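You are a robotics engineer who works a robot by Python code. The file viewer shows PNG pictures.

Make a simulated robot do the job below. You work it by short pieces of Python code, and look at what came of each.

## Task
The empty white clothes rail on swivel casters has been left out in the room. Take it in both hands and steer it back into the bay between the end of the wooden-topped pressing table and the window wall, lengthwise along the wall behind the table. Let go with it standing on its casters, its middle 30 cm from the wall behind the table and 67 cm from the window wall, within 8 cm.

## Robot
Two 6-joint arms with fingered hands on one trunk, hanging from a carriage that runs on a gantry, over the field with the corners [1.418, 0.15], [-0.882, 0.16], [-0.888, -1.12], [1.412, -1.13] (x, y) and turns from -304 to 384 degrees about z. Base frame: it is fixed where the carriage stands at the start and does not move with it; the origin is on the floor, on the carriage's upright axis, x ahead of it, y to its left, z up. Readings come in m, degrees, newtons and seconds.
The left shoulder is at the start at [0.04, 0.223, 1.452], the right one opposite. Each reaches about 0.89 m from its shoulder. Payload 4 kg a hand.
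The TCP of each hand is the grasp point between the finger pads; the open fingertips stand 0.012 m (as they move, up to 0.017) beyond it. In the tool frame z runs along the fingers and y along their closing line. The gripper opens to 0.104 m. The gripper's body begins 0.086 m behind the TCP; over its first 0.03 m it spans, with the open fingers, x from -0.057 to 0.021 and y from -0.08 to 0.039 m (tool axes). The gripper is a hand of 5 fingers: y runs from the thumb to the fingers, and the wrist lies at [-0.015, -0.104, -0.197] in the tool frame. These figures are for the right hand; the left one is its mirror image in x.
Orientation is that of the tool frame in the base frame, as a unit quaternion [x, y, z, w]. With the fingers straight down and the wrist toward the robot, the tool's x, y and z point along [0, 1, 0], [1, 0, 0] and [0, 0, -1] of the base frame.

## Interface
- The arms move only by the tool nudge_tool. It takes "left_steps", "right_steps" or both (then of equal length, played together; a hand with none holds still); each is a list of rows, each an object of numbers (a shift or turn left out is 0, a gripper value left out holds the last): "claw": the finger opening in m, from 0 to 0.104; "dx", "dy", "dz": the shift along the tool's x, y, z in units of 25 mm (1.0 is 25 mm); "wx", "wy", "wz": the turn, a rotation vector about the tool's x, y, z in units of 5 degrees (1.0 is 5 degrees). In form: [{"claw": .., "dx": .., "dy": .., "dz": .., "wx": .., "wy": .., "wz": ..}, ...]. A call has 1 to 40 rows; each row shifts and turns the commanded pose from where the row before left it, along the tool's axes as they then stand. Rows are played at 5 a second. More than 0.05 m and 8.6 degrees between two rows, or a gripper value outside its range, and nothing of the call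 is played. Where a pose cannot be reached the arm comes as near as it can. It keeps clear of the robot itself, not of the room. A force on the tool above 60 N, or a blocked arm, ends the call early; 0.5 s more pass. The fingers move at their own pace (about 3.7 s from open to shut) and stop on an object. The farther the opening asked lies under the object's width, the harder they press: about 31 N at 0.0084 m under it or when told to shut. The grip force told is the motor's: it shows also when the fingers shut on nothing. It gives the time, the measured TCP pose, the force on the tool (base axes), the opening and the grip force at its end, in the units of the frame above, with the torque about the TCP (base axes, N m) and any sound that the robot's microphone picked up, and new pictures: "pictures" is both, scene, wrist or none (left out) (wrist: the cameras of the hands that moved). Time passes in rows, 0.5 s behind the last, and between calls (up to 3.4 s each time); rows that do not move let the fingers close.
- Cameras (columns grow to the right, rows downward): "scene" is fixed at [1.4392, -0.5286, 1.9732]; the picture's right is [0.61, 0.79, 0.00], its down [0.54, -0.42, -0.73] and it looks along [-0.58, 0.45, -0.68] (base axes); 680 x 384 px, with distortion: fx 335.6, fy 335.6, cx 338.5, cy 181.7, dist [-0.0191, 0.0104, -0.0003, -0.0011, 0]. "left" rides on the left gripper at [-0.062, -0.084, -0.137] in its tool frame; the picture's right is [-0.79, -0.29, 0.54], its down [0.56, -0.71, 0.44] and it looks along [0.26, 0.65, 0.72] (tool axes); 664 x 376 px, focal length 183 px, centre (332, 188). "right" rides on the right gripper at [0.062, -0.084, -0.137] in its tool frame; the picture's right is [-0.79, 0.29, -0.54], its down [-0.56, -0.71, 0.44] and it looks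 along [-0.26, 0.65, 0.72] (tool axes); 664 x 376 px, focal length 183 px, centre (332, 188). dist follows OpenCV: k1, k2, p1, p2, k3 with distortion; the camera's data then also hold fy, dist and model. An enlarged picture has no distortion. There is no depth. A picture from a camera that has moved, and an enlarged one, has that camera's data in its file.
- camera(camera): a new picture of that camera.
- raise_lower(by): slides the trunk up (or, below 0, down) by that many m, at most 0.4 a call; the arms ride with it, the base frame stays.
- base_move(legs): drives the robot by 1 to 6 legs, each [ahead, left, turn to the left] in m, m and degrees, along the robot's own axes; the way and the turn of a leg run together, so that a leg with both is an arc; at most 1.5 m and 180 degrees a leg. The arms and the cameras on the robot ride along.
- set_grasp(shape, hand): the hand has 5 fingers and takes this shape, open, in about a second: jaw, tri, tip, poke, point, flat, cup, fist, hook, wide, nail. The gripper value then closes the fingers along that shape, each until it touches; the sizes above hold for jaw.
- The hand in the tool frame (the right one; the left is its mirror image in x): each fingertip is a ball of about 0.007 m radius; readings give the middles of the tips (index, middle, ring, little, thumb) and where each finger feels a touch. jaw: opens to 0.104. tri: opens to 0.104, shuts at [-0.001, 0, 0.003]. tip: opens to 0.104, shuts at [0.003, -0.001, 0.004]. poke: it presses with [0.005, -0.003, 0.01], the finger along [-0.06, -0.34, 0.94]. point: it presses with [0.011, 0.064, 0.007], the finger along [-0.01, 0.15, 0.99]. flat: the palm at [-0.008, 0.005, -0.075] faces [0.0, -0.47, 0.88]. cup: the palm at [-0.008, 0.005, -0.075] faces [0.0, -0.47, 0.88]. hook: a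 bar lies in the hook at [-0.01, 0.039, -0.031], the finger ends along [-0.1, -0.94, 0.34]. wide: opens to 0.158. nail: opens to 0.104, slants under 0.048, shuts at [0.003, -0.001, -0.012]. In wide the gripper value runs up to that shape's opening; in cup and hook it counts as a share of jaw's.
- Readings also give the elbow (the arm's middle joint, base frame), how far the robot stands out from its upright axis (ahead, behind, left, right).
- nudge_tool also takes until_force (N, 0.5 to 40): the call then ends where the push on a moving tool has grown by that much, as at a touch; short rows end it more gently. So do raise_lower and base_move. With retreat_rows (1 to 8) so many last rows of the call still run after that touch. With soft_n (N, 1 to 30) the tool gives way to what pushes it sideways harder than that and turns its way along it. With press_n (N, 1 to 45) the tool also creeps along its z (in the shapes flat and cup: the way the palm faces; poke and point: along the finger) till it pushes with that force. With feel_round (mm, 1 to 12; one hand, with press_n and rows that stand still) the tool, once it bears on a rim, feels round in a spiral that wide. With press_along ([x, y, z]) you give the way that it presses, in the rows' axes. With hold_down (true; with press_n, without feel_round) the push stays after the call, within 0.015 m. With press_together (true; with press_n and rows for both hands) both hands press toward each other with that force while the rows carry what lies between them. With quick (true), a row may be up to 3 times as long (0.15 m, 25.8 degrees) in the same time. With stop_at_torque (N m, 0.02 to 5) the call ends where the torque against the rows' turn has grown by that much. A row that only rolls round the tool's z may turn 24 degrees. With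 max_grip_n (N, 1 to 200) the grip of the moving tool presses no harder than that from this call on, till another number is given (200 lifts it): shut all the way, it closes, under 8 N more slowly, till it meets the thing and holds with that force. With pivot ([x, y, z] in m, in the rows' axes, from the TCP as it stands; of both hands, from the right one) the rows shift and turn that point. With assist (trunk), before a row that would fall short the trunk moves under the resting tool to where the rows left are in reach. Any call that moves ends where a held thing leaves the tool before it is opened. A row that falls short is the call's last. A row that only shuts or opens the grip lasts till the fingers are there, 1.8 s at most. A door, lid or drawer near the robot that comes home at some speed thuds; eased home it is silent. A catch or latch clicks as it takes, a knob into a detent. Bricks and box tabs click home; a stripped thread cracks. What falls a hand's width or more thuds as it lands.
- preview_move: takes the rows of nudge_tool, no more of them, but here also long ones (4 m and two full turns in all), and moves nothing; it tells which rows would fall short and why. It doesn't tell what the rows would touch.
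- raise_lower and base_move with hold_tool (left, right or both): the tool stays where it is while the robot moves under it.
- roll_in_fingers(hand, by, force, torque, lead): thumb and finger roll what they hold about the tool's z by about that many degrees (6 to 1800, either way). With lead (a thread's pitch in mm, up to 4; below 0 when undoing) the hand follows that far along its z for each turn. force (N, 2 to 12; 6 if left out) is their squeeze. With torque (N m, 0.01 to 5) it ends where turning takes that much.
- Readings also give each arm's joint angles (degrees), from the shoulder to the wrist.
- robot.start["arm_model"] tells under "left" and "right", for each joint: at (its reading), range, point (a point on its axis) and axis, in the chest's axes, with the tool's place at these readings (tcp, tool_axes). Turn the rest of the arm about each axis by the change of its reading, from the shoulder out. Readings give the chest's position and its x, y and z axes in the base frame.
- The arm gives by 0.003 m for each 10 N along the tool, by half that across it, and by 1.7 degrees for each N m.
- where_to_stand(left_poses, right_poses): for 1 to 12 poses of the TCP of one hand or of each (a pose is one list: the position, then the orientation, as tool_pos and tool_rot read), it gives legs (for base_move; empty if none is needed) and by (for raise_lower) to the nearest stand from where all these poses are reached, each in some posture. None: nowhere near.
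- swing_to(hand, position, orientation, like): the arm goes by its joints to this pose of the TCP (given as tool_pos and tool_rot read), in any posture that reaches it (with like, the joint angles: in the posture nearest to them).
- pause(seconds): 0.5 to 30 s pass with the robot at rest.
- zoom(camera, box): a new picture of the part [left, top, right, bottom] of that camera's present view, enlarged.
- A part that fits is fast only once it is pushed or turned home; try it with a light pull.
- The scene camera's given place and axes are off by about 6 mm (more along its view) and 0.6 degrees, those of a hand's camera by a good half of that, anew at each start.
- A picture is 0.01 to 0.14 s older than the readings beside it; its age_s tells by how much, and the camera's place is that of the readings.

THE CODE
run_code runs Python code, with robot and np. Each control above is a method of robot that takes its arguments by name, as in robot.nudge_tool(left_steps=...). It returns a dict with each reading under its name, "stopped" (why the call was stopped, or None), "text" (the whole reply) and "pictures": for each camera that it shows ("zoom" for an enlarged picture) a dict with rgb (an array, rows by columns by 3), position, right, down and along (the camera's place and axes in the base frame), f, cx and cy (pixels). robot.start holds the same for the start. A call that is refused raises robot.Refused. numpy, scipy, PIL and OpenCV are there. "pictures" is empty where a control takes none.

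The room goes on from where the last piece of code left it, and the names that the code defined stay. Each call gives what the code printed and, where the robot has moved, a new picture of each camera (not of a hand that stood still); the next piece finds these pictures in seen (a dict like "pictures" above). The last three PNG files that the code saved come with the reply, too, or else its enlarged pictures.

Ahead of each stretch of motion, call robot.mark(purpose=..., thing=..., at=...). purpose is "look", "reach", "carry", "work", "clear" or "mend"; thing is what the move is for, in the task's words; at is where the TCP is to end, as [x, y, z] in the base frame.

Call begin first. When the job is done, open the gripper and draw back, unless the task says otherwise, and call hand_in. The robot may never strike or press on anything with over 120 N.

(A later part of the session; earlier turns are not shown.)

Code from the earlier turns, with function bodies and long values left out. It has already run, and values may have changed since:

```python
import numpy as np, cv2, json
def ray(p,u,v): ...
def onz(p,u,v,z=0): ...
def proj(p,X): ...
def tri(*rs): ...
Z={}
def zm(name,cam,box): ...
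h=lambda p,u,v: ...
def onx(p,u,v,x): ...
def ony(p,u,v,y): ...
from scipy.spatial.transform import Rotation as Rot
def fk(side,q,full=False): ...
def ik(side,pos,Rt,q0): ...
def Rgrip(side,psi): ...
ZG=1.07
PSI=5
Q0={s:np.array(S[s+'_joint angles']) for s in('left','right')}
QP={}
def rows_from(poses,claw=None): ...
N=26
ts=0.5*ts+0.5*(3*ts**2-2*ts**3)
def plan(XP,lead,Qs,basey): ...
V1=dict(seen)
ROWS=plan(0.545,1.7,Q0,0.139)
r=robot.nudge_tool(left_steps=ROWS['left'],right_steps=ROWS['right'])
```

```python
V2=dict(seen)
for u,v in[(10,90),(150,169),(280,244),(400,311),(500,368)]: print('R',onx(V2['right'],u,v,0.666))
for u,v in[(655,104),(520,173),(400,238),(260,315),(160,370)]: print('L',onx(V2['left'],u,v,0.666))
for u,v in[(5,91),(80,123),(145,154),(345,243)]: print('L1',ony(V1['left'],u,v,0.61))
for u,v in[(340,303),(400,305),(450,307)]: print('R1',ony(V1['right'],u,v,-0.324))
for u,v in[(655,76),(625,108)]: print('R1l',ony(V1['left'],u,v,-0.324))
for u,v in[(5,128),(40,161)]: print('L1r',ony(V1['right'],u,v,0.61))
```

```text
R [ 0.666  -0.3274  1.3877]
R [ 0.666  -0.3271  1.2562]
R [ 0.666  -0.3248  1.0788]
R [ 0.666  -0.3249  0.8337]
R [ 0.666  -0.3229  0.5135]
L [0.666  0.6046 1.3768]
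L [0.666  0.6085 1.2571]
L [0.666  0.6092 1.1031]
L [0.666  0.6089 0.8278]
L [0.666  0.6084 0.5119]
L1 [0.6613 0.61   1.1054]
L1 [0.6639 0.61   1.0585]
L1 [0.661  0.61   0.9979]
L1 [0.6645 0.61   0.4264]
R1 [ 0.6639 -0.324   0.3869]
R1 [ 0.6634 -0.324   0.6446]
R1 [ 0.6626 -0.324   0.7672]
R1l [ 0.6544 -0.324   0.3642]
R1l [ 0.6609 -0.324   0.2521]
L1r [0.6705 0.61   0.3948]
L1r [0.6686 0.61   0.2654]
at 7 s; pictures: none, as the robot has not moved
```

```python
def pose(r,s): return np.array(r[s+'_tool_pos']),Rot.from_quat(r[s+'_tool_rot']).as_matrix()
def line(r,s,p1,n,claw=None):
    p0,R0=pose(r,s); t=np.linspace(0,1,n+1); t=0.5*t+0.5*(3*t**2-2*t**3)
    return rows_from([(p0+(np.array(p1)-p0)*k,R0) for k in t],claw)
U={'right':np.array([0.663,-0.325,1.07]),'left':np.array([0.664,0.609,1.07])}
rows={s:line(r,s,U[s]+0.008*pose(r,s)[1][:,2],8) for s in U}
for s in rows:
    for k in (6,7): rows[s][k]['claw']=0.07
robot.mark(purpose='reach',thing='white clothes rail',at=[0.671,-0.324,1.07])
r=robot.nudge_tool(left_steps=rows['left'],right_steps=rows['right']); print(r['text'])
```

```text
time: 9.2
left_tool_pos: [0.671, 0.611, 1.0711]
left_tool_rot: [0.032, 0.706, -0.032, 0.707]
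left_force: [-0.3, -0.3, 0.1]
left_ft_torque: [-0.01, 0.01, -0.01]
left_finger_gap: 0.0753
left_gripper_force: 5.2
left_shape: jaw
left_fingertips: [[-0.0097, 0.0455, 0.004], [0.0099, 0.0437, 0.004], [0.0302, 0.0431, 0.0006], [0.0513, 0.0436, -0.0129], [0.0006, -0.0446, 0.0026]]
left_joint angles: [16.4, 19.8, 0.0, 72.1, 107.6, 25.9, 1.6]
left_elbow: [0.1601, 0.4771, 1.1515]
right_tool_pos: [0.6693, -0.3247, 1.0701]
right_tool_rot: [0.708, 0.034, 0.704, -0.032]
right_force: [0.8, 0.0, -0.3]
right_ft_torque: [-0.02, 0.01, -0.02]
right_finger_gap: 0.0753
right_gripper_force: 5.5
right_shape: jaw
right_fingertips: [[0.0104, 0.0456, 0.0036], [-0.0107, 0.044, 0.0041], [-0.0293, 0.0438, -0.0004], [-0.0515, 0.0433, -0.0133], [0.0, -0.0453, 0.0029]]
right_joint angles: [15.9, 19.7, 0.0, 72.8, 108.5, 26.1, 0.2]
right_elbow: [0.1578, -0.2, 1.1493]
left joints allow a turn about the tool's z of: [0.0, -30.0]
right joints allow a turn about the tool's z of: [30.0, 0.0]
trunk travel left (down, up): [-0.785, 0.015]
robot x, y, heading: [-0.0042, 0.1416, 0.1]
stands out: [0.689, 0.094, 0.544, 0.54]
chest position: [-0.0005, 0.1394, 1.4524]
chest axes: [[1.0, 0.0001, -0.0001], [-0.0001, 1.0, 0.0], [0.0001, 0.0, 1.0]]
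at 9 s; pictures: scene, right, left
```

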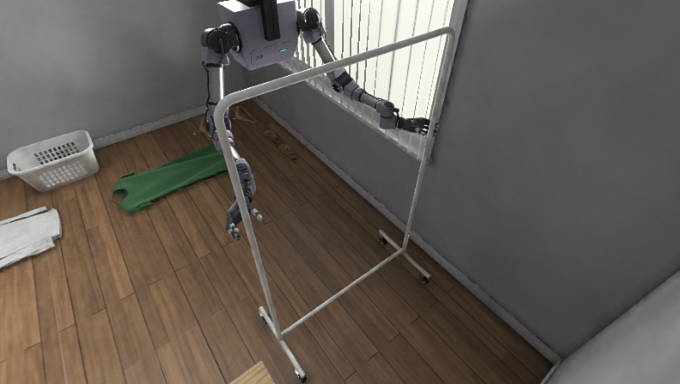

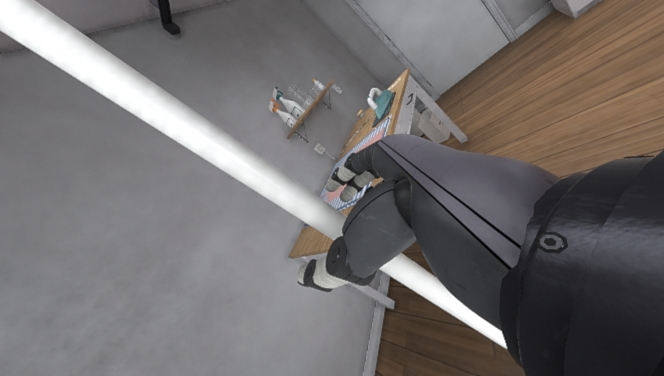

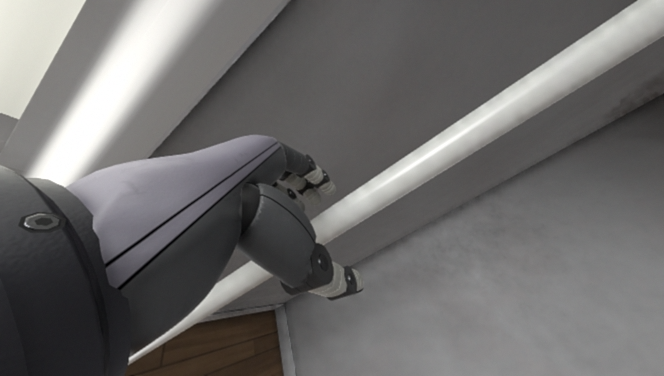

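```python
V3=dict(seen)
robot.mark(purpose='reach',thing='white clothes rail',at=[0.670,-0.325,1.07])
r=robot.nudge_tool(left_steps=[{'claw':0.0}]*3,right_steps=[{'claw':0.0}]*3); print(r['text'])
```

```text
time: 13.1
left_tool_pos: [0.6712, 0.6064, 1.0702]
left_tool_rot: [0.036, 0.708, -0.03, 0.705]
left_force: [-0.8, -2.1, 0.9]
left_mean force: [-0.63, -0.01, 0.33]
left_ft_torque: [0.13, 0.12, 0.01]
left_finger_gap: 0.0186
left_gripper_force: 30.8
left_shape: jaw
left_fingertips: [[-0.0069, 0.0186, 0.0034], [0.0093, 0.019, 0.0021], [0.0273, 0.02, 0.0003], [0.0466, 0.0167, -0.0127], [0.0003, -0.0125, 0.002]]
left_touch: [[-0.0064, 0.0151, 0.0021], [0.0101, 0.0149, 0.0024], [0.0279, 0.0154, -0.0012], [0.0465, 0.0135, -0.0095], [-0.0006, -0.0095, 0.0004]]
left_joint angles: [16.1, 19.7, 0.0, 72.6, 108.1, 25.8, 0.4]
left_elbow: [0.1558, 0.4785, 1.1465]
right_tool_pos: [0.6708, -0.3237, 1.0686]
right_tool_rot: [0.706, 0.031, 0.707, -0.032]
right_force: [-0.3, 1.7, 0.2]
right_mean force: [0.59, -0.35, -0.07]
right_ft_torque: [-0.01, -0.03, -0.08]
right_finger_gap: 0.0047
right_gripper_force: 31.7
right_shape: jaw
right_fingertips: [[0.0055, 0.0058, 0.0028], [-0.0097, 0.0061, 0.0022], [-0.028, 0.0076, -0.0015], [-0.0465, 0.0121, -0.0128], [-0.0012, 0.0027, -0.0034]]
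right_touch: [-, -, -, -, [-0.0012, -0.0078, -0.0315]]
right_joint angles: [15.8, 19.4, 0.0, 72.9, 108.2, 26.4, 0.6]
right_elbow: [0.1579, -0.1975, 1.1495]
left joints allow a turn about the tool's z of: [0.0, -30.0]
right joints allow a turn about the tool's z of: [30.0, 0.0]
trunk travel left (down, up): [-0.785, 0.015]
robot x, y, heading: [-0.0042, 0.1417, 0.1]
stands out: [0.686, 0.094, 0.527, 0.515]
chest position: [-0.0004, 0.1395, 1.4524]
chest axes: [[1.0, 0.0002, 0.0], [-0.0002, 1.0, 0.0001], [0.0, -0.0001, 1.0]]
stopped in row 3 (right hand): the held thing left the tool; the commanded pose is now the measured one
at 13 s; pictures: scene, right, left
```

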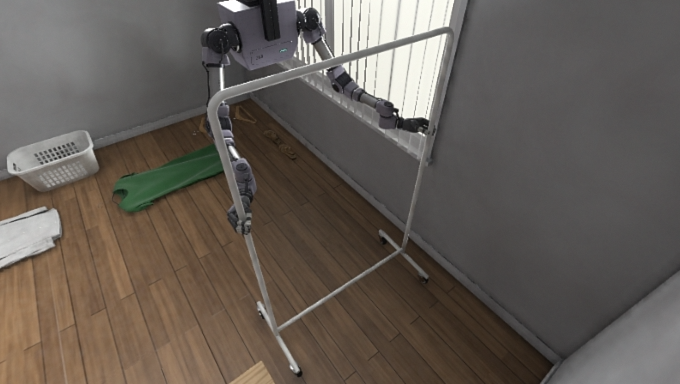

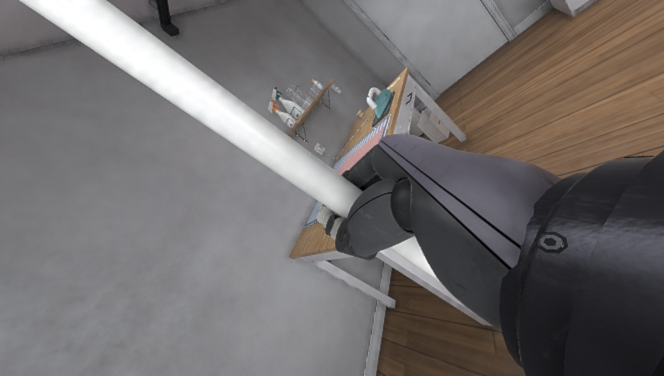

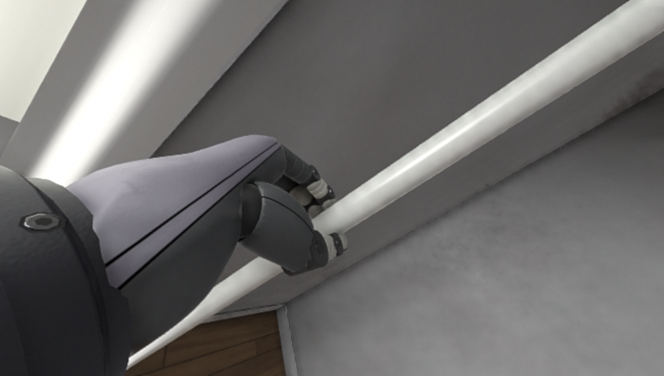

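```python
V4=dict(seen)
def tube_fit(p,cols,thr=185,rowrange=None):
    g=p['rgb'].astype(float).mean(2); out=[]
    for u,v0 in cols:
        col=g[:,u]; a=v0
        while a>0 and col[a]>thr: a-=1
        b=v0
        while b<len(col)-1 and col[b]>thr: b+=1
        out.append((u,a+.5,b-.5))
    return out
def tube_from_edges(p,e,rad=0.0125):
    ns=[]
    for k in(1,2):
        D=np.array([ray(p,x[0],x[k])[1] for x in e]); n=np.linalg.svd(D)[2][-1]; ns.append(n*np.sign(n[1]))
    ang=np.arccos(ns[0]@ns[1]); n=ns[0]+ns[1]; n/=np.linalg.norm(n)
    az=[np.degrees(np.arctan2(*ray(p,x[0],x[k])[1][[1,0]])) for x in e for k in(1,2)]
    return np.round(az,1)
for nm,V,cols in(('before',V3,[(100,80),(160,117),(220,154),(280,192),(310,211)]),('now',V4,[(120,33),(180,80),(230,119),(270,150),(320,188)])):
    e=tube_fit(V['right'],cols,160); print(nm,e,V['right']['position'],tube_from_edges(V['right'],e))
zm('s_R','scene',[200,170,290,260]); zm('s_L','scene',[380,95,460,160]); zm('s_footR2','scene',[220,284,340,384])
```

```text
before [(100, 46.5, 93.5), (160, 87.5, 130.5), (220, 130.5, 168.5), (280, 172.5, 206.5), (310, 194.5, 224.5)] [ 0.5235 -0.2536  1.1323] [-32.3 -23.3 -32.3 -23.4 -31.9 -23.3 -31.6 -23.1 -31.2 -23.3]
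now [(120, 10.5, 67.5), (180, 55.5, 108.5), (230, 92.5, 141.5), (270, 122.5, 168.5), (320, 164.5, 201.5)] [ 0.5243 -0.2514  1.1313] [-42.1 -31.2 -42.  -31.  -42.1 -31.1 -42.  -31.  -40.7 -31.1]
s_R (385, 680, 3) 1431.1 739.3 49.9
s_L (385, 680, 3) 1976.0 -141.6 512.6
s_footR2 (385, 680, 3) 1276.4 563.3 -389.9
at 13 s; pictures: s_R.png, s_L.png, s_footR2.png
```

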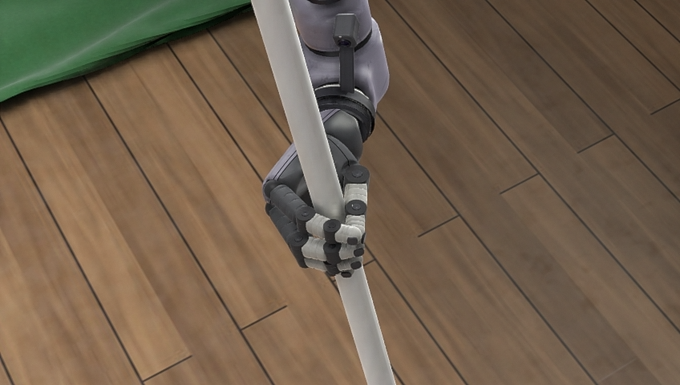

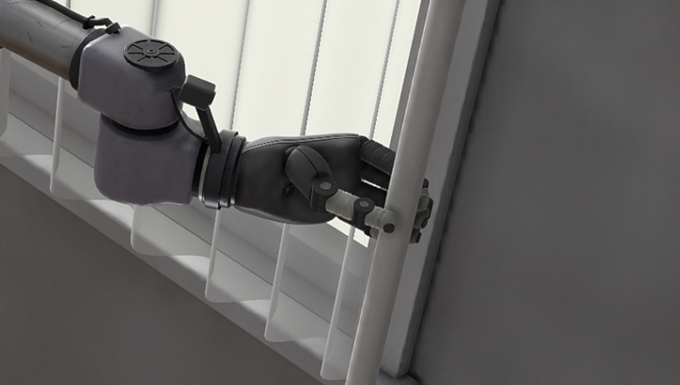

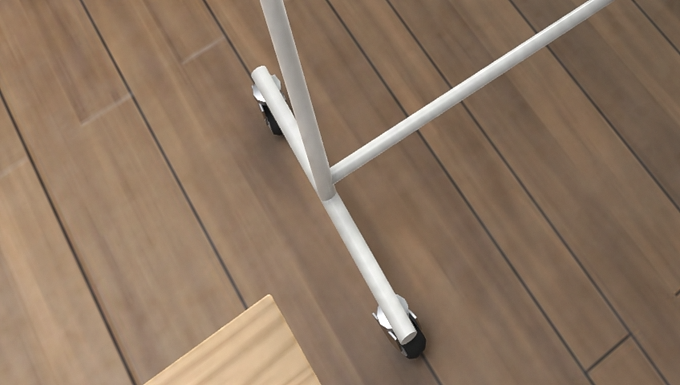

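```python
print(onz(Z['s_footR'],341,212,0.108),onz(Z['s_footR2'],327,192,0.108))
robot.mark(purpose='mend',thing='white clothes rail',at=[0.626,-0.326,1.07])
rows=[{'claw':0.048}]+line(r,'right',[0.626,-0.326,1.07],4)
r=robot.nudge_tool(right_steps=rows,pictures='wrist'); print(r['text'])
p=r['pictures']['right']
e=tube_fit(p,[(100,80),(160,117),(220,154),(280,192)],160); print(e,p['position'],tube_from_edges(p,e))
```

```text
[ 0.6602 -0.3272  0.108 ] [ 0.6236 -0.3288  0.108 ]
time: 15.1
left_tool_pos: [0.6712, 0.6065, 1.0701]
left_tool_rot: [0.034, 0.707, -0.031, 0.705]
left_force: [-1.1, -1.6, 0.9]
left_ft_torque: [0.14, 0.07, -0.04]
left_finger_gap: 0.0188
left_gripper_force: 31.3
left_shape: jaw
left_fingertips: [[-0.0069, 0.0186, 0.0034], [0.0093, 0.019, 0.0021], [0.0273, 0.02, 0.0003], [0.0466, 0.0167, -0.0127], [0.0003, -0.0125, 0.002]]
left_touch: [[-0.0066, 0.0149, 0.0019], [0.0102, 0.0147, 0.0023], [0.028, 0.0152, -0.0008], [0.047, 0.0128, -0.0099], [-0.0001, -0.0091, 0.0007]]
left_joint angles: [16.1, 19.7, 0.0, 72.5, 108.0, 25.8, 0.5]
left_elbow: [0.1558, 0.4785, 1.1465]
right_tool_pos: [0.6243, -0.3263, 1.0713]
right_tool_rot: [0.707, 0.031, 0.706, -0.032]
right_force: [-0.4, 0.7, -0.9]
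right_ft_torque: [0.01, 0.0, -0.02]
right_finger_gap: 0.0478
right_gripper_force: 0.0
right_shape: jaw
right_fingertips: [[0.008, 0.0312, 0.0042], [-0.0101, 0.0311, 0.0041], [-0.029, 0.0316, 0.0004], [-0.05, 0.0318, -0.0117], [0.0, -0.032, 0.0033]]
right_joint angles: [7.1, 22.9, 0.0, 83.6, 115.1, 29.4, -2.6]
right_elbow: [0.1105, -0.2171, 1.1411]
right joints allow a turn about the tool's z of: [30.0, -60.0]
trunk travel left (down, up): [-0.785, 0.015]
robot x, y, heading: [-0.0042, 0.1416, 0.1]
stands out: [0.686, 0.094, 0.527, 0.534]
chest position: [-0.0004, 0.1393, 1.4524]
chest axes: [[1.0, 0.0001, 0.0], [-0.0001, 1.0, -0.0002], [0.0, 0.0002, 1.0]]
[(100, 55.5, 98.5), (160, 95.5, 135.5), (220, 136.5, 172.5), (280, 177.5, 209.5)] [ 0.4796 -0.2531  1.1343] [-30.9 -22.7 -30.9 -22.6 -30.7 -22.5 -30.4 -22.5]
at 15 s; pictures: scene, right
```

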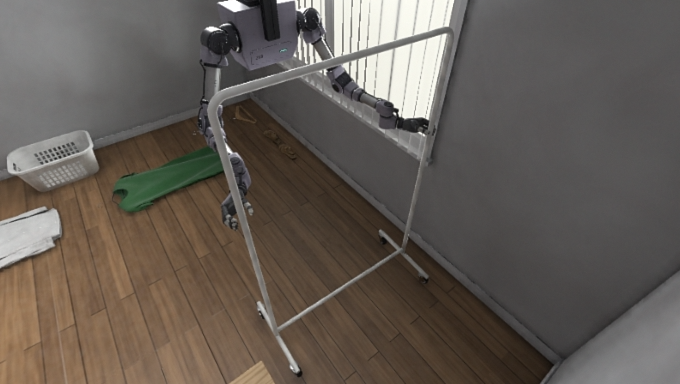

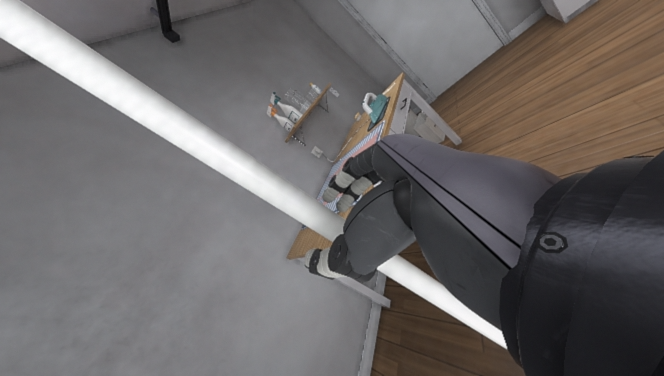

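```python
robot.mark(purpose='mend',thing='white clothes rail',at=[0.625,-0.326,1.07])
r=robot.nudge_tool(right_steps=[{'claw':0.0}]*2); print(r['text'])
```

```text
time: 17.6
left_tool_pos: [0.6712, 0.6064, 1.0701]
left_tool_rot: [0.037, 0.708, -0.03, 0.705]
left_force: [0.2, -1.6, 0.2]
left_mean force: [-0.01, -1.66, 0.41]
left_ft_torque: [0.19, 0.05, -0.02]
left_finger_gap: 0.0188
left_gripper_force: 30.8
left_shape: jaw
left_fingertips: [[-0.0069, 0.0186, 0.0034], [0.0093, 0.019, 0.0021], [0.0273, 0.02, 0.0003], [0.0466, 0.0167, -0.0127], [0.0003, -0.0125, 0.002]]
left_touch: [[-0.0076, 0.0141, 0.0014], [0.01, 0.0148, 0.0022], [0.0281, 0.0148, -0.0011], [0.0471, 0.0128, -0.0097], [0.0005, -0.0091, 0.0007]]
left_joint angles: [16.2, 19.7, 0.0, 72.5, 107.7, 25.8, 0.8]
left_elbow: [0.1558, 0.4785, 1.1465]
right_tool_pos: [0.6242, -0.3263, 1.0715]
right_tool_rot: [0.706, 0.031, 0.707, -0.032]
right_force: [-0.3, 0.2, 0.0]
right_mean force: [-0.46, -0.73, 0.07]
right_ft_torque: [-0.04, -0.03, -0.05]
right_finger_gap: 0.0194
right_gripper_force: 30.3
right_shape: jaw
right_fingertips: [[0.007, 0.0201, 0.0041], [-0.0101, 0.0206, 0.0043], [-0.0281, 0.0197, 0.0004], [-0.0462, 0.0161, -0.0122], [-0.0007, -0.0123, 0.0019]]
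right_touch: [[0.006, 0.0152, 0.0034], [-0.01, 0.0159, 0.0039], [-0.028, 0.016, 0.0012], -, [0.0, -0.0084, 0.0032]]
right_joint angles: [7.1, 22.9, 0.0, 83.6, 114.9, 29.5, -2.4]
right_elbow: [0.1105, -0.2171, 1.1411]
right joints allow a turn about the tool's z of: [30.0, -60.0]
trunk travel left (down, up): [-0.785, 0.015]
robot x, y, heading: [-0.0042, 0.1416, 0.1]
stands out: [0.686, 0.094, 0.527, 0.527]
chest position: [-0.0004, 0.1393, 1.4524]
chest axes: [[1.0, 0.0001, 0.0], [-0.0001, 1.0, -0.0001], [0.0, 0.0001, 1.0]]
at 18 s; pictures: scene, right
```

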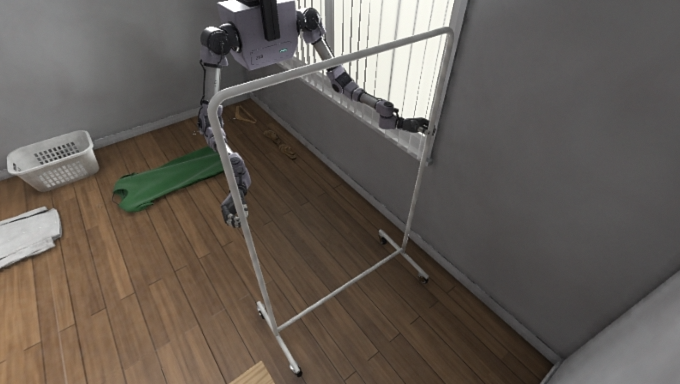

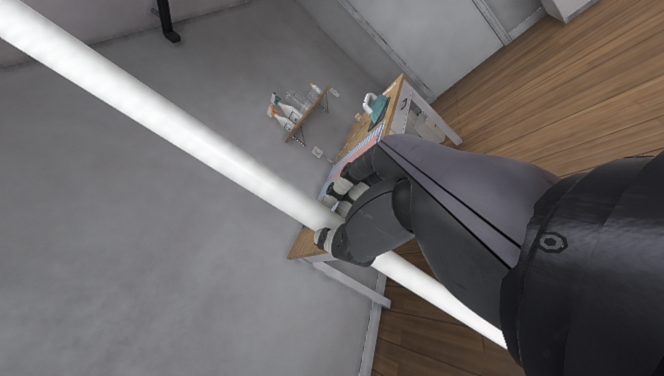

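```python
robot.mark(purpose='carry',thing='white clothes rail',at=[1.362,-0.324,1.07])
r=robot.base_move(legs=[[0.25,-0.03,2.4]],until_force=25); print(r['text'])
```

```text
time: 20.6
left_tool_pos: [0.7022, 0.606, 1.0717]
left_tool_rot: [0.032, 0.707, -0.03, 0.706]
left_force: [0.5, 0.2, 0.9]
left_ft_torque: [0.0, -0.01, -0.01]
left_finger_gap: 0.0088
left_gripper_force: 31.5
left_shape: jaw
left_fingertips: [[-0.0055, 0.0086, 0.0015], [0.0103, 0.0077, 0.001], [0.0258, 0.0068, -0.0021], [0.0462, 0.0125, -0.0128], [0.0001, 0.0047, -0.005]]
left_joint angles: [16.2, 19.6, 0.0, 72.5, 107.9, 25.9, 0.8]
left_elbow: [0.1893, 0.4753, 1.1484]
right_tool_pos: [0.6595, -0.3251, 1.0722]
right_tool_rot: [0.706, 0.035, 0.706, -0.036]
right_force: [-0.1, -0.5, -0.5]
right_ft_torque: [0.03, 0.03, -0.01]
right_finger_gap: 0.0102
right_gripper_force: 31.0
right_shape: jaw
right_fingertips: [[0.0062, 0.011, 0.0021], [-0.01, 0.0099, 0.001], [-0.0269, 0.0107, -0.0024], [-0.0453, 0.011, -0.0115], [-0.0003, 0.0062, -0.0052]]
right_joint angles: [6.8, 23.0, 0.0, 83.9, 115.0, 29.3, -2.5]
right_elbow: [0.1454, -0.2182, 1.1424]
trunk travel left (down, up): [-0.785, 0.015]
robot x, y, heading: [0.034, 0.1366, 0.3]
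stands out: [0.684, 0.094, 0.52, 0.521]
chest position: [0.034, 0.1345, 1.4516]
chest axes: [[1.0, 0.006, 0.0], [-0.006, 1.0, 0.0], [0.0, 0.0, 1.0]]
stopped in leg 1: the held thing left the tool; the commanded pose is now the measured one
at 21 s; pictures: scene, right, left
```

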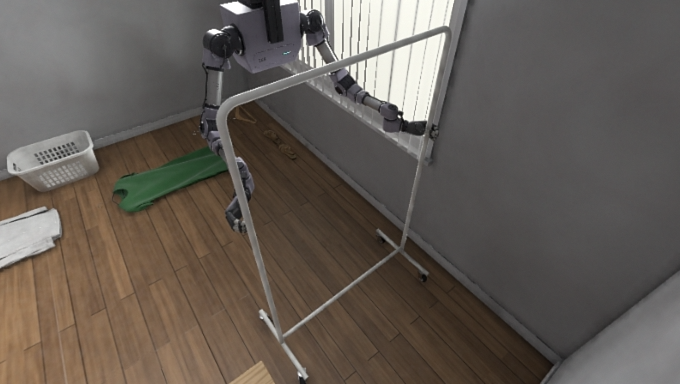

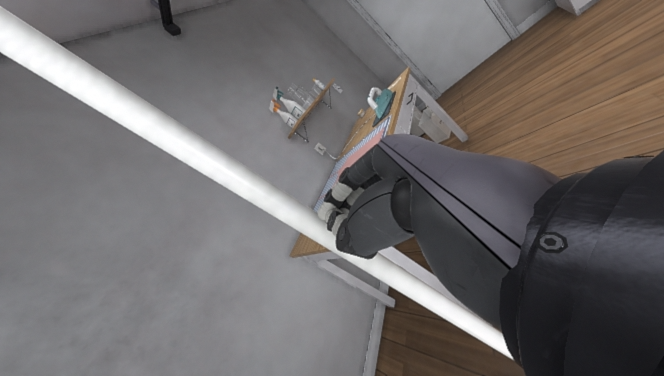

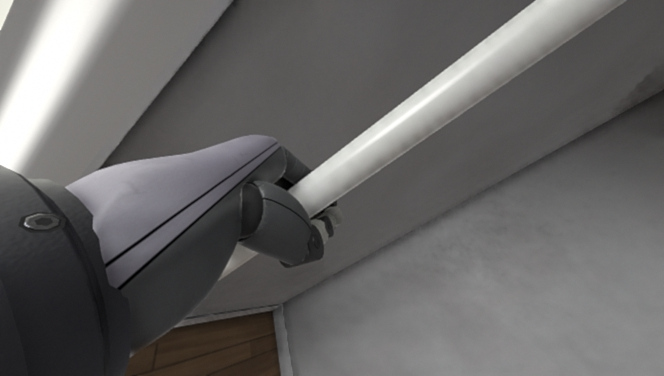

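```python
V5=dict(seen)
p=V5['right']; e=tube_fit(p,[(60,68),(120,108),(180,149),(240,190),(290,222)],160); print(e,p['position'],tube_from_edges(p,e))
zm('s_R','scene',[200,170,290,260]); zm('s_footL2','scene',[350,205,470,305]); zm('s_footR2','scene',[220,284,340,384])
```

```text
[(60, 45.5, 87.5), (120, 85.5, 123.5), (180, 125.5, 159.5), (240, 164.5, 196.5), (290, 198.5, 225.5)] [ 0.514  -0.2552  1.1345] [-27.2 -19.5 -27.  -19.5 -26.7 -19.5 -26.7 -19.2 -26.2 -19.4]
s_R (385, 680, 3) 1431.1 739.3 49.9
s_footL2 (385, 680, 3) 1282.9 64.8 -89.3
s_footR2 (385, 680, 3) 1276.4 563.3 -389.9
at 22 s; pictures: s_R.png, s_footL2.png, s_footR2.png
```

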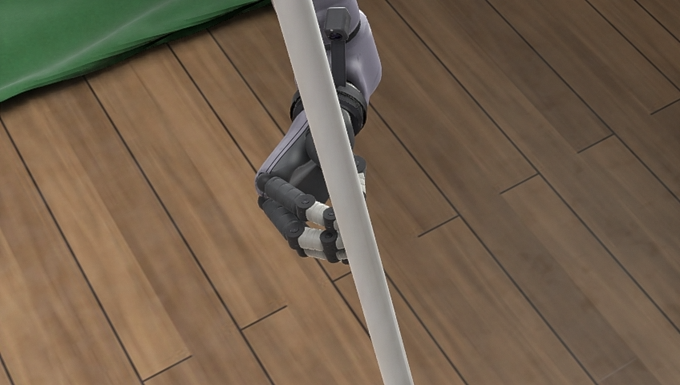

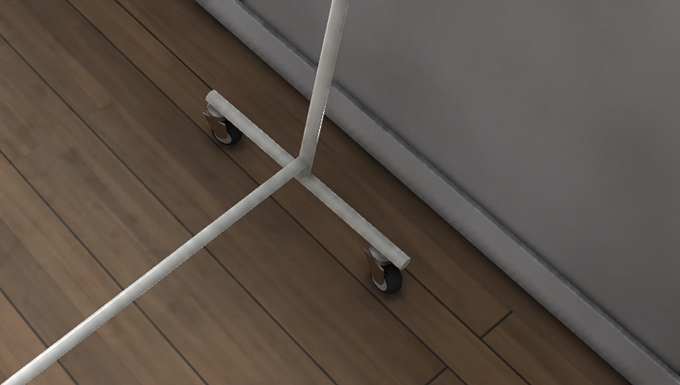

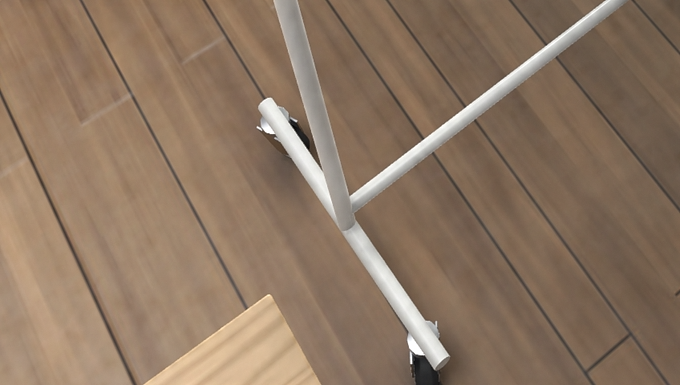

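```python
print(onz(Z['s_footR'],341,212,0.108),onz(Z['s_footR2'],347,223,0.108))
print(onz(Z['s_footL'],313,180,0.108),onz(Z['s_footL2'],304,172,0.108))
robot.mark(purpose='mend',thing='white clothes rail',at=[0.725,-0.305,1.07])
r=robot.set_grasp(shape='hook',hand='right'); print(r['text'])
zm('s_R','scene',[200,170,290,260]); zm('r_h','right',[220,110,460,300])
```

```text
[ 0.6602 -0.3272  0.108 ] [ 0.6785 -0.3282  0.108 ]
[0.6671 0.6112 0.108 ] [0.6457 0.6108 0.108 ]
time: 23.6
left_tool_pos: [0.7019, 0.6069, 1.0721]
left_tool_rot: [0.033, 0.706, -0.03, 0.706]
left_force: [0.2, 3.2, -0.7]
left_ft_torque: [-0.02, 0.0, -0.15]
left_finger_gap: 0.0003
left_gripper_force: 2.8
left_shape: jaw
left_fingertips: [[-0.0047, 0.0006, 0.0037], [0.0105, 0.0024, 0.0045], [0.026, -0.0004, 0.0001], [0.0441, 0.0049, -0.0133], [0.0004, -0.012, 0.0027]]
left_touch: [[-0.0097, 0.0112, -0.0495], -, -, -, -]
left_joint angles: [16.2, 19.7, 0.0, 72.4, 107.9, 25.7, 0.9]
left_elbow: [0.1891, 0.4776, 1.1479]
right_tool_pos: [0.6597, -0.3246, 1.0721]
right_tool_rot: [0.706, 0.035, 0.706, -0.036]
right_force: [-0.4, 0.6, -0.4]
right_ft_torque: [0.01, 0.02, 0.05]
right_finger_gap: 0.0401
right_gripper_force: 0.0
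right_shape: hook
right_fingertips: [[0.0087, 0.0343, -0.0159], [-0.0099, 0.0405, -0.0084], [-0.0292, 0.0347, -0.014], [-0.0499, 0.0258, -0.0273], [0.0492, 0.0489, -0.0422]]
right_joint angles: [6.8, 23.0, 0.0, 83.9, 115.1, 29.3, -2.5]
right_elbow: [0.1454, -0.2182, 1.1424]
trunk travel left (down, up): [-0.785, 0.015]
robot x, y, heading: [0.034, 0.1366, 0.3]
stands out: [0.685, 0.094, 0.517, 0.547]
chest position: [0.0341, 0.1347, 1.4516]
chest axes: [[1.0, 0.0061, 0.0001], [-0.0061, 1.0, 0.0003], [-0.0001, -0.0003, 1.0]]
s_R (385, 680, 3) 1431.1 739.3 49.9
r_h (376, 664, 3) 362.9 316.2 154.4
at 24 s; pictures: scene, right, left, s_R.png, r_h.png
```

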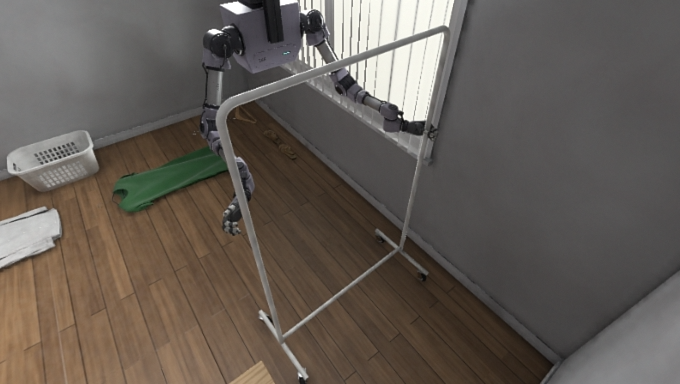

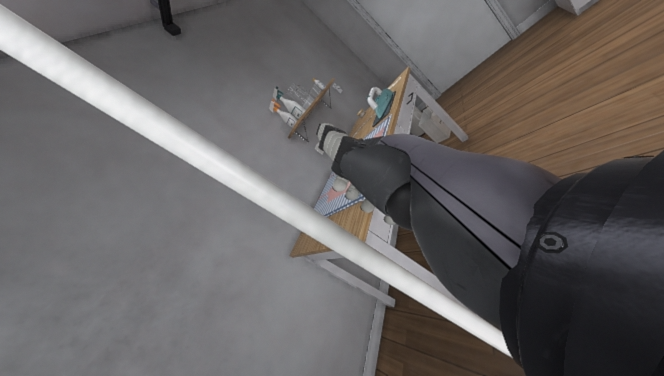

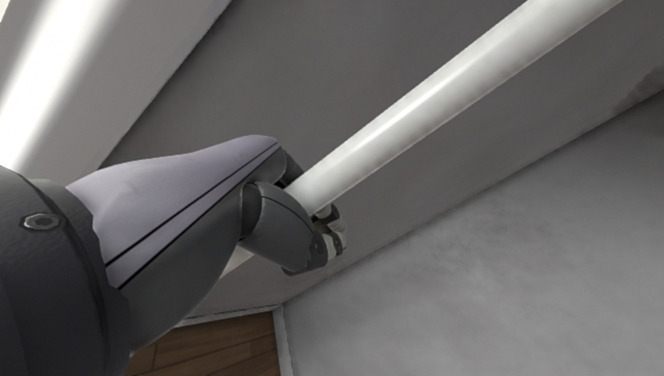

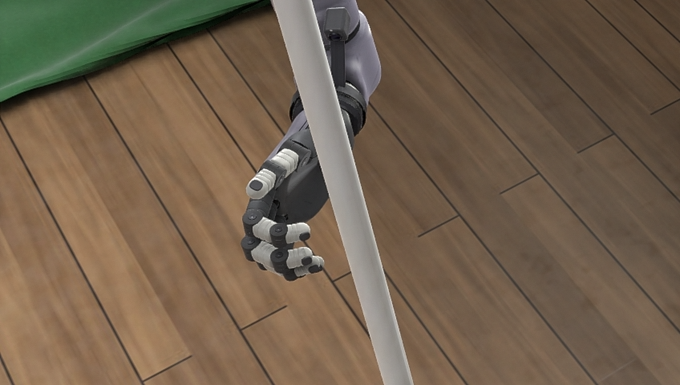

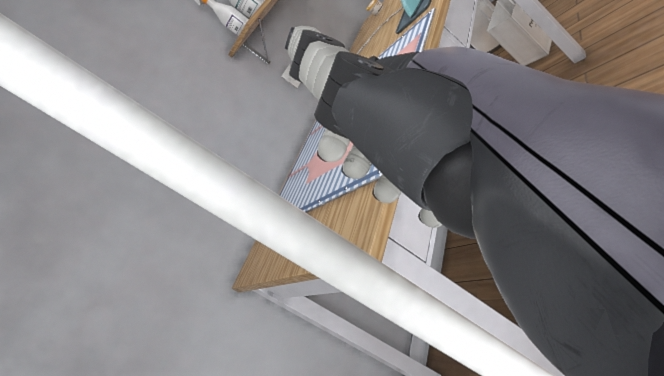

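```python
def hook_path(r,s,U,way):
    p0,R0=pose(r,s); U=np.array([U[0],U[1],p0[2]]); c=R0.T@(U-p0); print(s,'tube in tool',c)
    return rows_from([(p0,R0)]+[(p0+R0@np.array([0,c[1]-y,c[2]-z]),R0) for y,z in way])
WAY=[(0.002,0.014),(0.0,0.0),(0.0,-0.014),(0.001,-0.027),(0.004,-0.037),(0.009,-0.043),(0.014,-0.046)]
rr=[{}]+hook_path(r,'right',(0.6815,-0.327),WAY)
ll=[{'claw':0.05}]+hook_path(r,'left',(0.650,0.609),[(-0.001,z) for z in(-0.047,-0.037,-0.022,-0.006,0.009,0.020,0.026)])
robot.mark(purpose='mend',thing='white clothes rail',at=[0.726,-0.309,1.07])
r=robot.nudge_tool(left_steps=ll,right_steps=rr); print(r['text'])
zm('s_R','scene',[200,170,290,260]); zm('s_L','scene',[380,95,460,160])
```

```text
right tube in tool [0.     0.0046 0.0214]
left tube in tool [-0.     -0.0025 -0.0519]
time: 27.3
left_tool_pos: [0.6246, 0.6128, 1.0708]
left_tool_rot: [0.032, 0.707, -0.03, 0.706]
left_force: [0.1, 0.0, 0.6]
left_ft_torque: [0.0, -0.03, 0.03]
left_finger_gap: 0.0499
left_gripper_force: 0.0
left_shape: jaw
left_fingertips: [[-0.0081, 0.0317, 0.004], [0.0101, 0.0317, 0.0046], [0.0286, 0.0317, -0.0002], [0.0503, 0.033, -0.0125], [0.0005, -0.0328, 0.0033]]
left_joint angles: [1.5, 25.8, 0.0, 88.9, 116.5, 31.2, -1.0]
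left_elbow: [0.1107, 0.5067, 1.1445]
right_tool_pos: [0.7268, -0.3125, 1.0736]
right_tool_rot: [0.703, 0.039, 0.709, -0.035]
right_force: [-0.1, -8.4, -0.5]
right_ft_torque: [-0.15, -0.36, 0.3]
right_finger_gap: 0.0401
right_gripper_force: 0.1
right_shape: hook
right_fingertips: [[0.0092, 0.0333, -0.0163], [-0.0099, 0.0371, -0.0113], [-0.0287, 0.0308, -0.0154], [-0.0476, 0.0216, -0.0303], [0.0512, 0.0477, -0.0418]]
right_touch: [-, -, -, [-0.0478, 0.0197, -0.0324], [0.0396, 0.0189, -0.0509]]
right_joint angles: [19.5, 17.0, 0.0, 68.8, 103.1, 25.3, 3.0]
right_elbow: [0.2148, -0.1872, 1.1517]
left joints allow a turn about the tool's z of: [80.0, -30.0]
right joints allow a turn about the tool's z of: [30.0, 0.0]
trunk travel left (down, up): [-0.785, 0.015]
robot x, y, heading: [0.034, 0.1366, 0.3]
stands out: [0.692, 0.094, 0.542, 0.535]
chest position: [0.0354, 0.1355, 1.4515]
chest axes: [[1.0, 0.0059, 0.0], [-0.0059, 1.0, -0.0008], [0.0, 0.0008, 1.0]]
s_R (385, 680, 3) 1431.1 739.3 49.9
s_L (385, 680, 3) 1976.0 -141.6 512.6
at 27 s; pictures: scene, right, left, s_R.png, s_L.png
```

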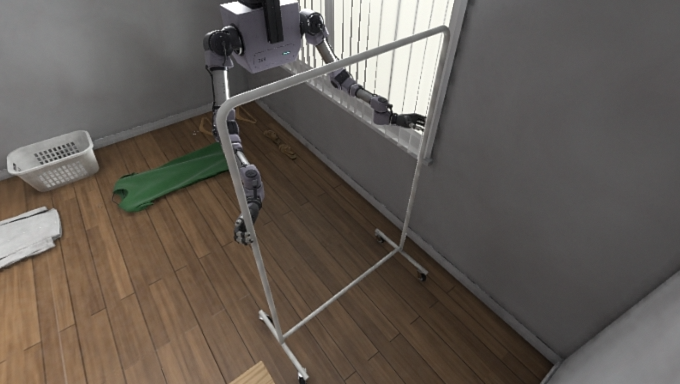

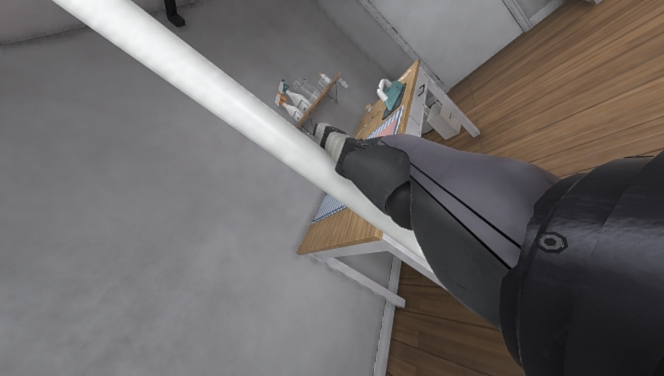

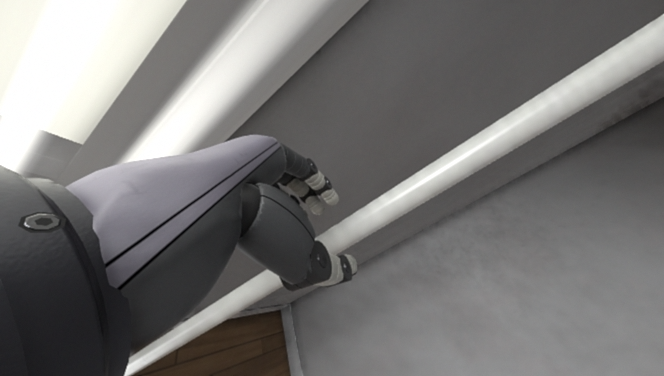

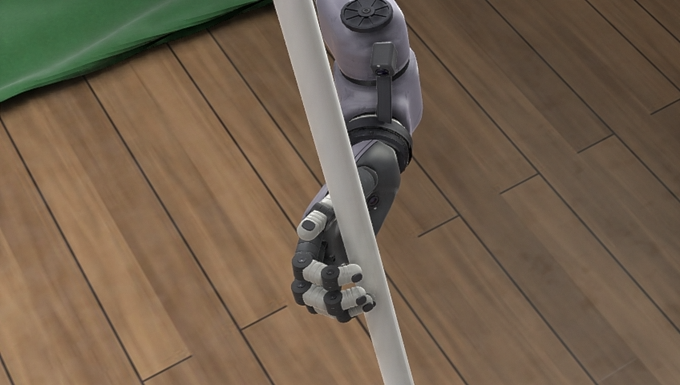

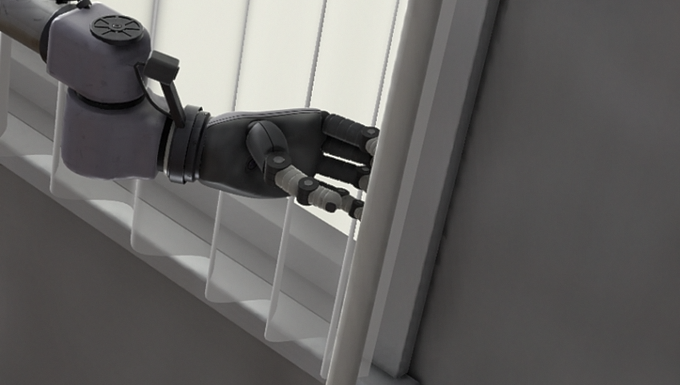

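```python
V6=dict(seen)
robot.mark(purpose='mend',thing='white clothes rail',at=[0.727,-0.312,1.07])
r=robot.nudge_tool(right_steps=[{'claw':0.0}]*3); print(r['text'])
zm('s_R','scene',[215,195,275,260])
r=robot.set_grasp(shape='hook',hand='left'); print(r['text'])
```

```text
time: 29.4
left_tool_pos: [0.6246, 0.6129, 1.071]
left_tool_rot: [0.032, 0.707, -0.03, 0.706]
left_force: [-0.1, -0.6, 0.5]
left_mean force: [0.01, 0.0, 0.07]
left_ft_torque: [0.01, -0.05, 0.01]
left_finger_gap: 0.0499
left_gripper_force: 0.0
left_shape: jaw
left_fingertips: [[-0.0081, 0.0317, 0.004], [0.0101, 0.0317, 0.0046], [0.0286, 0.0317, -0.0002], [0.0503, 0.033, -0.0125], [0.0005, -0.0328, 0.0033]]
left_joint angles: [1.5, 25.8, 0.0, 88.9, 116.5, 31.2, -1.1]
left_elbow: [0.1107, 0.5067, 1.1445]
right_tool_pos: [0.726, -0.3126, 1.0737]
right_tool_rot: [0.699, 0.037, 0.713, -0.039]
right_force: [-0.6, -7.5, -0.8]
right_mean force: [0.75, -7.29, -0.01]
right_ft_torque: [0.15, -0.66, 0.26]
right_finger_gap: 0.0223
right_gripper_force: 30.8
right_shape: hook
right_fingertips: [[0.0069, 0.0093, -0.0319], [-0.0102, 0.007, -0.0319], [-0.0271, 0.007, -0.0337], [-0.0464, 0.0135, -0.0351], [0.0471, 0.0498, -0.042]]
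right_touch: [[0.0073, 0.0085, -0.037], [-0.0108, 0.0064, -0.0368], [-0.0272, 0.0061, -0.0373], [-0.0454, 0.01, -0.039], [0.0334, 0.0105, -0.0586]]
right_joint angles: [19.4, 16.9, 0.0, 69.0, 102.3, 25.3, 4.3]
right_elbow: [0.2177, -0.1875, 1.1514]
right joints allow a turn about the tool's z of: [30.0, 0.0]
trunk travel left (down, up): [-0.785, 0.015]
robot x, y, heading: [0.0339, 0.1366, 0.3]
stands out: [0.681, 0.094, 0.542, 0.519]
chest position: [0.0354, 0.1356, 1.4515]
chest axes: [[1.0, 0.0059, 0.0], [-0.0059, 1.0, -0.0007], [0.0, 0.0007, 1.0]]
s_R (385, 680, 3) 1981.2 892.6 -78.9
time: 31.0
left_tool_pos: [0.6246, 0.6132, 1.0712]
left_tool_rot: [0.032, 0.707, -0.03, 0.706]
left_force: [-0.8, -0.3, 0.7]
left_ft_torque: [0.02, 0.01, -0.01]
left_finger_gap: 0.0399
left_gripper_force: 0.0
left_shape: hook
left_fingertips: [[-0.0094, 0.0353, -0.015], [0.0104, 0.0401, -0.0083], [0.0295, 0.0328, -0.0152], [0.0493, 0.0236, -0.0281], [-0.05, 0.0489, -0.0424]]
left_joint angles: [1.5, 25.8, 0.0, 88.9, 116.6, 31.2, -1.1]
left_elbow: [0.1107, 0.5067, 1.1445]
right_tool_pos: [0.7252, -0.3118, 1.0749]
right_tool_rot: [0.699, 0.036, 0.713, -0.037]
right_force: [0.8, -4.6, 0.0]
right_ft_torque: [0.05, -0.73, 0.16]
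right_finger_gap: 0.0188
right_gripper_force: 30.8
right_shape: hook
right_fingertips: [[0.0071, 0.0041, -0.037], [-0.0095, 0.0027, -0.0362], [-0.0268, 0.0014, -0.0367], [-0.0449, 0.0061, -0.0373], [0.049, 0.0475, -0.0418]]
right_touch: [[0.0066, 0.0016, -0.0405], [-0.0104, 0.001, -0.0412], [-0.0267, 0.0002, -0.0409], [-0.0454, 0.0028, -0.0419], [0.0284, 0.002, -0.0633]]
right_joint angles: [19.4, 16.7, 0.0, 69.0, 102.3, 25.5, 4.1]
right_elbow: [0.2151, -0.1845, 1.1498]
trunk travel left (down, up): [-0.785, 0.015]
robot x, y, heading: [0.034, 0.1366, 0.3]
stands out: [0.678, 0.094, 0.555, 0.518]
chest position: [0.0354, 0.1358, 1.4515]
chest axes: [[1.0, 0.006, 0.0], [-0.006, 1.0, -0.0005], [0.0, 0.0005, 1.0]]
at 31 s; pictures: scene, right, left, s_R.png
```

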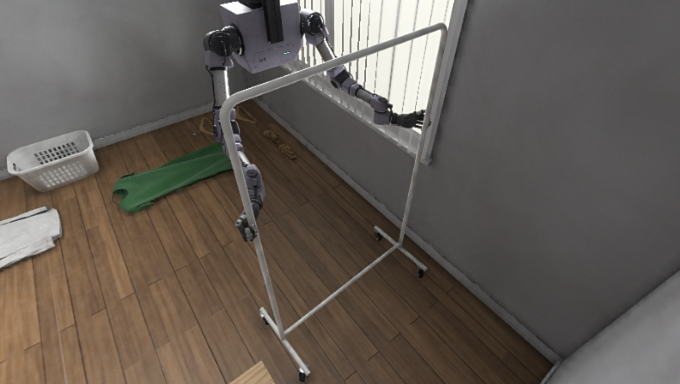

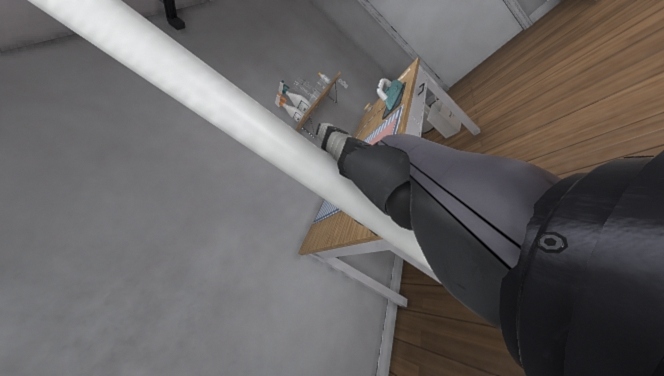

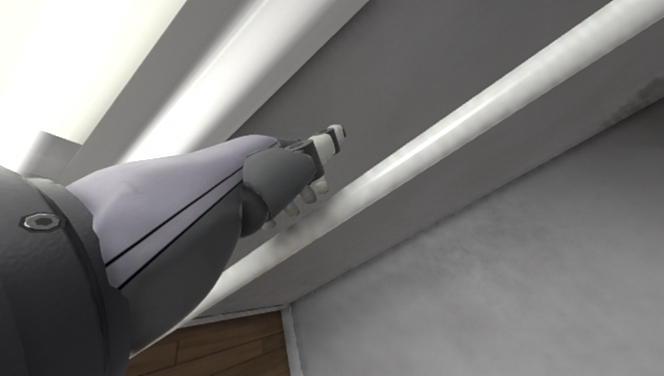

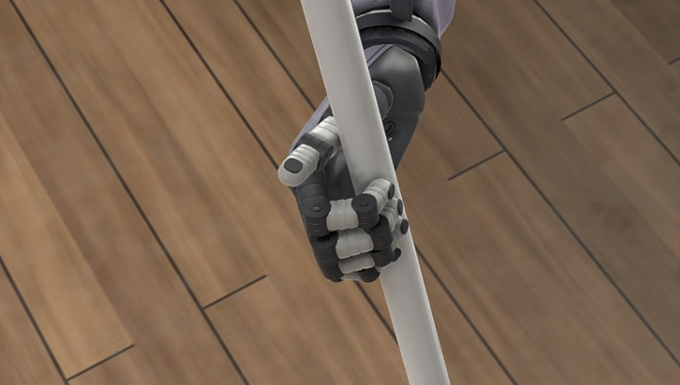

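```python
c=robot.camera(camera='left'); print(c['text'])
V7=dict(seen)
zm('s_L','scene',[380,95,460,160]); zm('s_footL2','scene',[350,205,470,305]); zm('s_footR2','scene',[220,284,340,384])
for nm,p,pts in(('V3',V3['left'],[(600,57),(480,130),(360,203)]),('V6',V6['left'],[(600,73),(480,147),(380,208)]),('V7',V7['left'],[(600,33),(480,111),(380,178),(250,269)])):
    print(nm,p['position'],[round(float(np.degrees(np.arctan2(*ray(p,u,v)[1][[1,0]]))),1) for u,v in pts])
```

```text
taken
s_L (385, 680, 3) 1976.0 -141.6 512.6
s_footL2 (385, 680, 3) 1282.9 64.8 -89.3
s_footR2 (385, 680, 3) 1276.4 563.3 -389.9
V3 [0.526  0.5373 1.1324] [26.3, 27.0, 27.8]
V6 [0.4802 0.5401 1.1319] [23.2, 23.3, 23.6]
V7 [0.4802 0.5405 1.1323] [30.6, 31.1, 31.1, 30.0]
at 31 s; pictures: s_L.png, s_footL2.png, s_footR2.png
```

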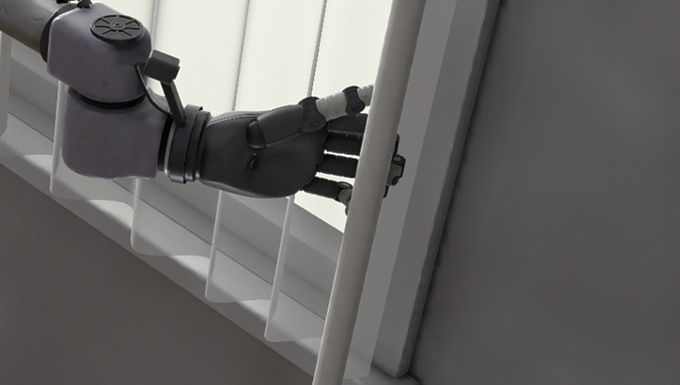

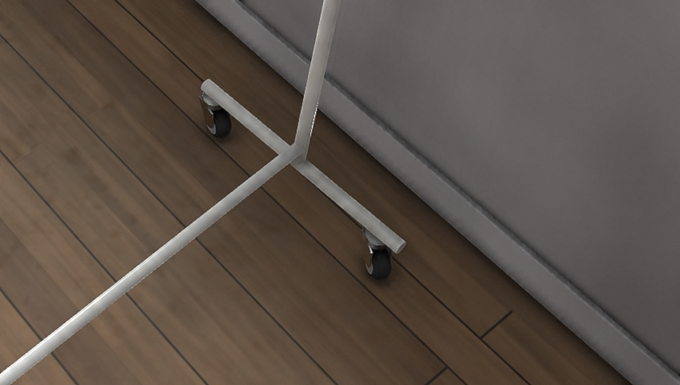

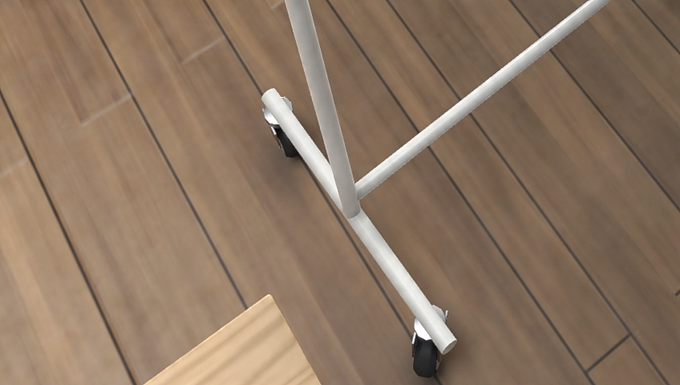

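```python
jl=onz(Z['s_footL2'],299,157,0.108)+[0.001,-0.002,0]; jr=onz(Z['s_footR2'],350,210,0.108)+[0.002,0.001,0]
print(jl,jr, 0.4802+(jl[1]-0.5405)/np.tan(np.radians(30.9)))
assert abs(jl[0]-0.62)<0.012 and abs(jl[1]-0.623)<0.006
ll=hook_path(r,'left',(0.620,jl[1]),[(0.003,-0.015),(0.001,-0.027),(0.004,-0.037),(0.009,-0.042)])
robot.mark(purpose='mend',thing='white clothes rail',at=[0.661,0.610,1.07])
r=robot.nudge_tool(left_steps=ll); print(r['text'])
zm('s_L','scene',[380,95,460,160])
```

```text
[0.6188 0.6247 0.108 ] [ 0.6676 -0.3146  0.108 ] 0.6208211980599239
left tube in tool [ 0.      0.011  -0.0056]
time: 32.3
left_tool_pos: [0.6578, 0.6131, 1.072]
left_tool_rot: [0.034, 0.706, -0.031, 0.707]
left_force: [-2.4, 6.7, 1.1]
left_ft_torque: [-0.07, -0.16, -0.25]
left_finger_gap: 0.0399
left_gripper_force: 0.1
left_shape: hook
left_fingertips: [[-0.0093, 0.0325, -0.0157], [0.0104, 0.0367, -0.0102], [0.029, 0.0315, -0.015], [0.0472, 0.0222, -0.0299], [-0.048, 0.0495, -0.0413]]
left_touch: [-, -, -, [0.0483, 0.0191, -0.0329], [-0.0389, 0.0174, -0.0521]]
left_joint angles: [7.9, 23.5, 0.0, 82.0, 113.8, 28.3, -0.9]
left_elbow: [0.1452, 0.4984, 1.1462]
right_tool_pos: [0.7255, -0.3118, 1.0751]
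right_tool_rot: [0.698, 0.037, 0.714, -0.04]
right_force: [2.1, -8.8, 0.0]
right_ft_torque: [0.14, -0.8, 0.39]
right_finger_gap: 0.0164
right_gripper_force: 31.3
right_shape: hook
right_fingertips: [[0.007, 0.0019, -0.038], [-0.0101, -0.0005, -0.0386], [-0.0256, -0.0011, -0.038], [-0.0449, 0.0036, -0.0404], [0.0488, 0.05, -0.0416]]
right_touch: [[0.0066, -0.0002, -0.0421], [-0.0092, -0.0018, -0.0418], [-0.0264, -0.0021, -0.0414], [-0.0438, 0.0011, -0.0437], [0.0284, 0.001, -0.0642]]
right_joint angles: [19.5, 16.9, 0.0, 68.9, 102.2, 25.2, 4.5]
right_elbow: [0.2137, -0.1875, 1.1521]
left joints allow a turn about the tool's z of: [10.0, -30.0]
trunk travel left (down, up): [-0.785, 0.015]
robot x, y, heading: [0.0339, 0.1366, 0.4]
stands out: [0.676, 0.094, 0.555, 0.519]
chest position: [0.0337, 0.1358, 1.4522]
chest axes: [[1.0, 0.0063, 0.0], [-0.0063, 1.0, -0.0001], [0.0, 0.0001, 1.0]]
s_L (385, 680, 3) 1976.0 -141.6 512.6
at 32 s; pictures: scene, left, s_L.png
```

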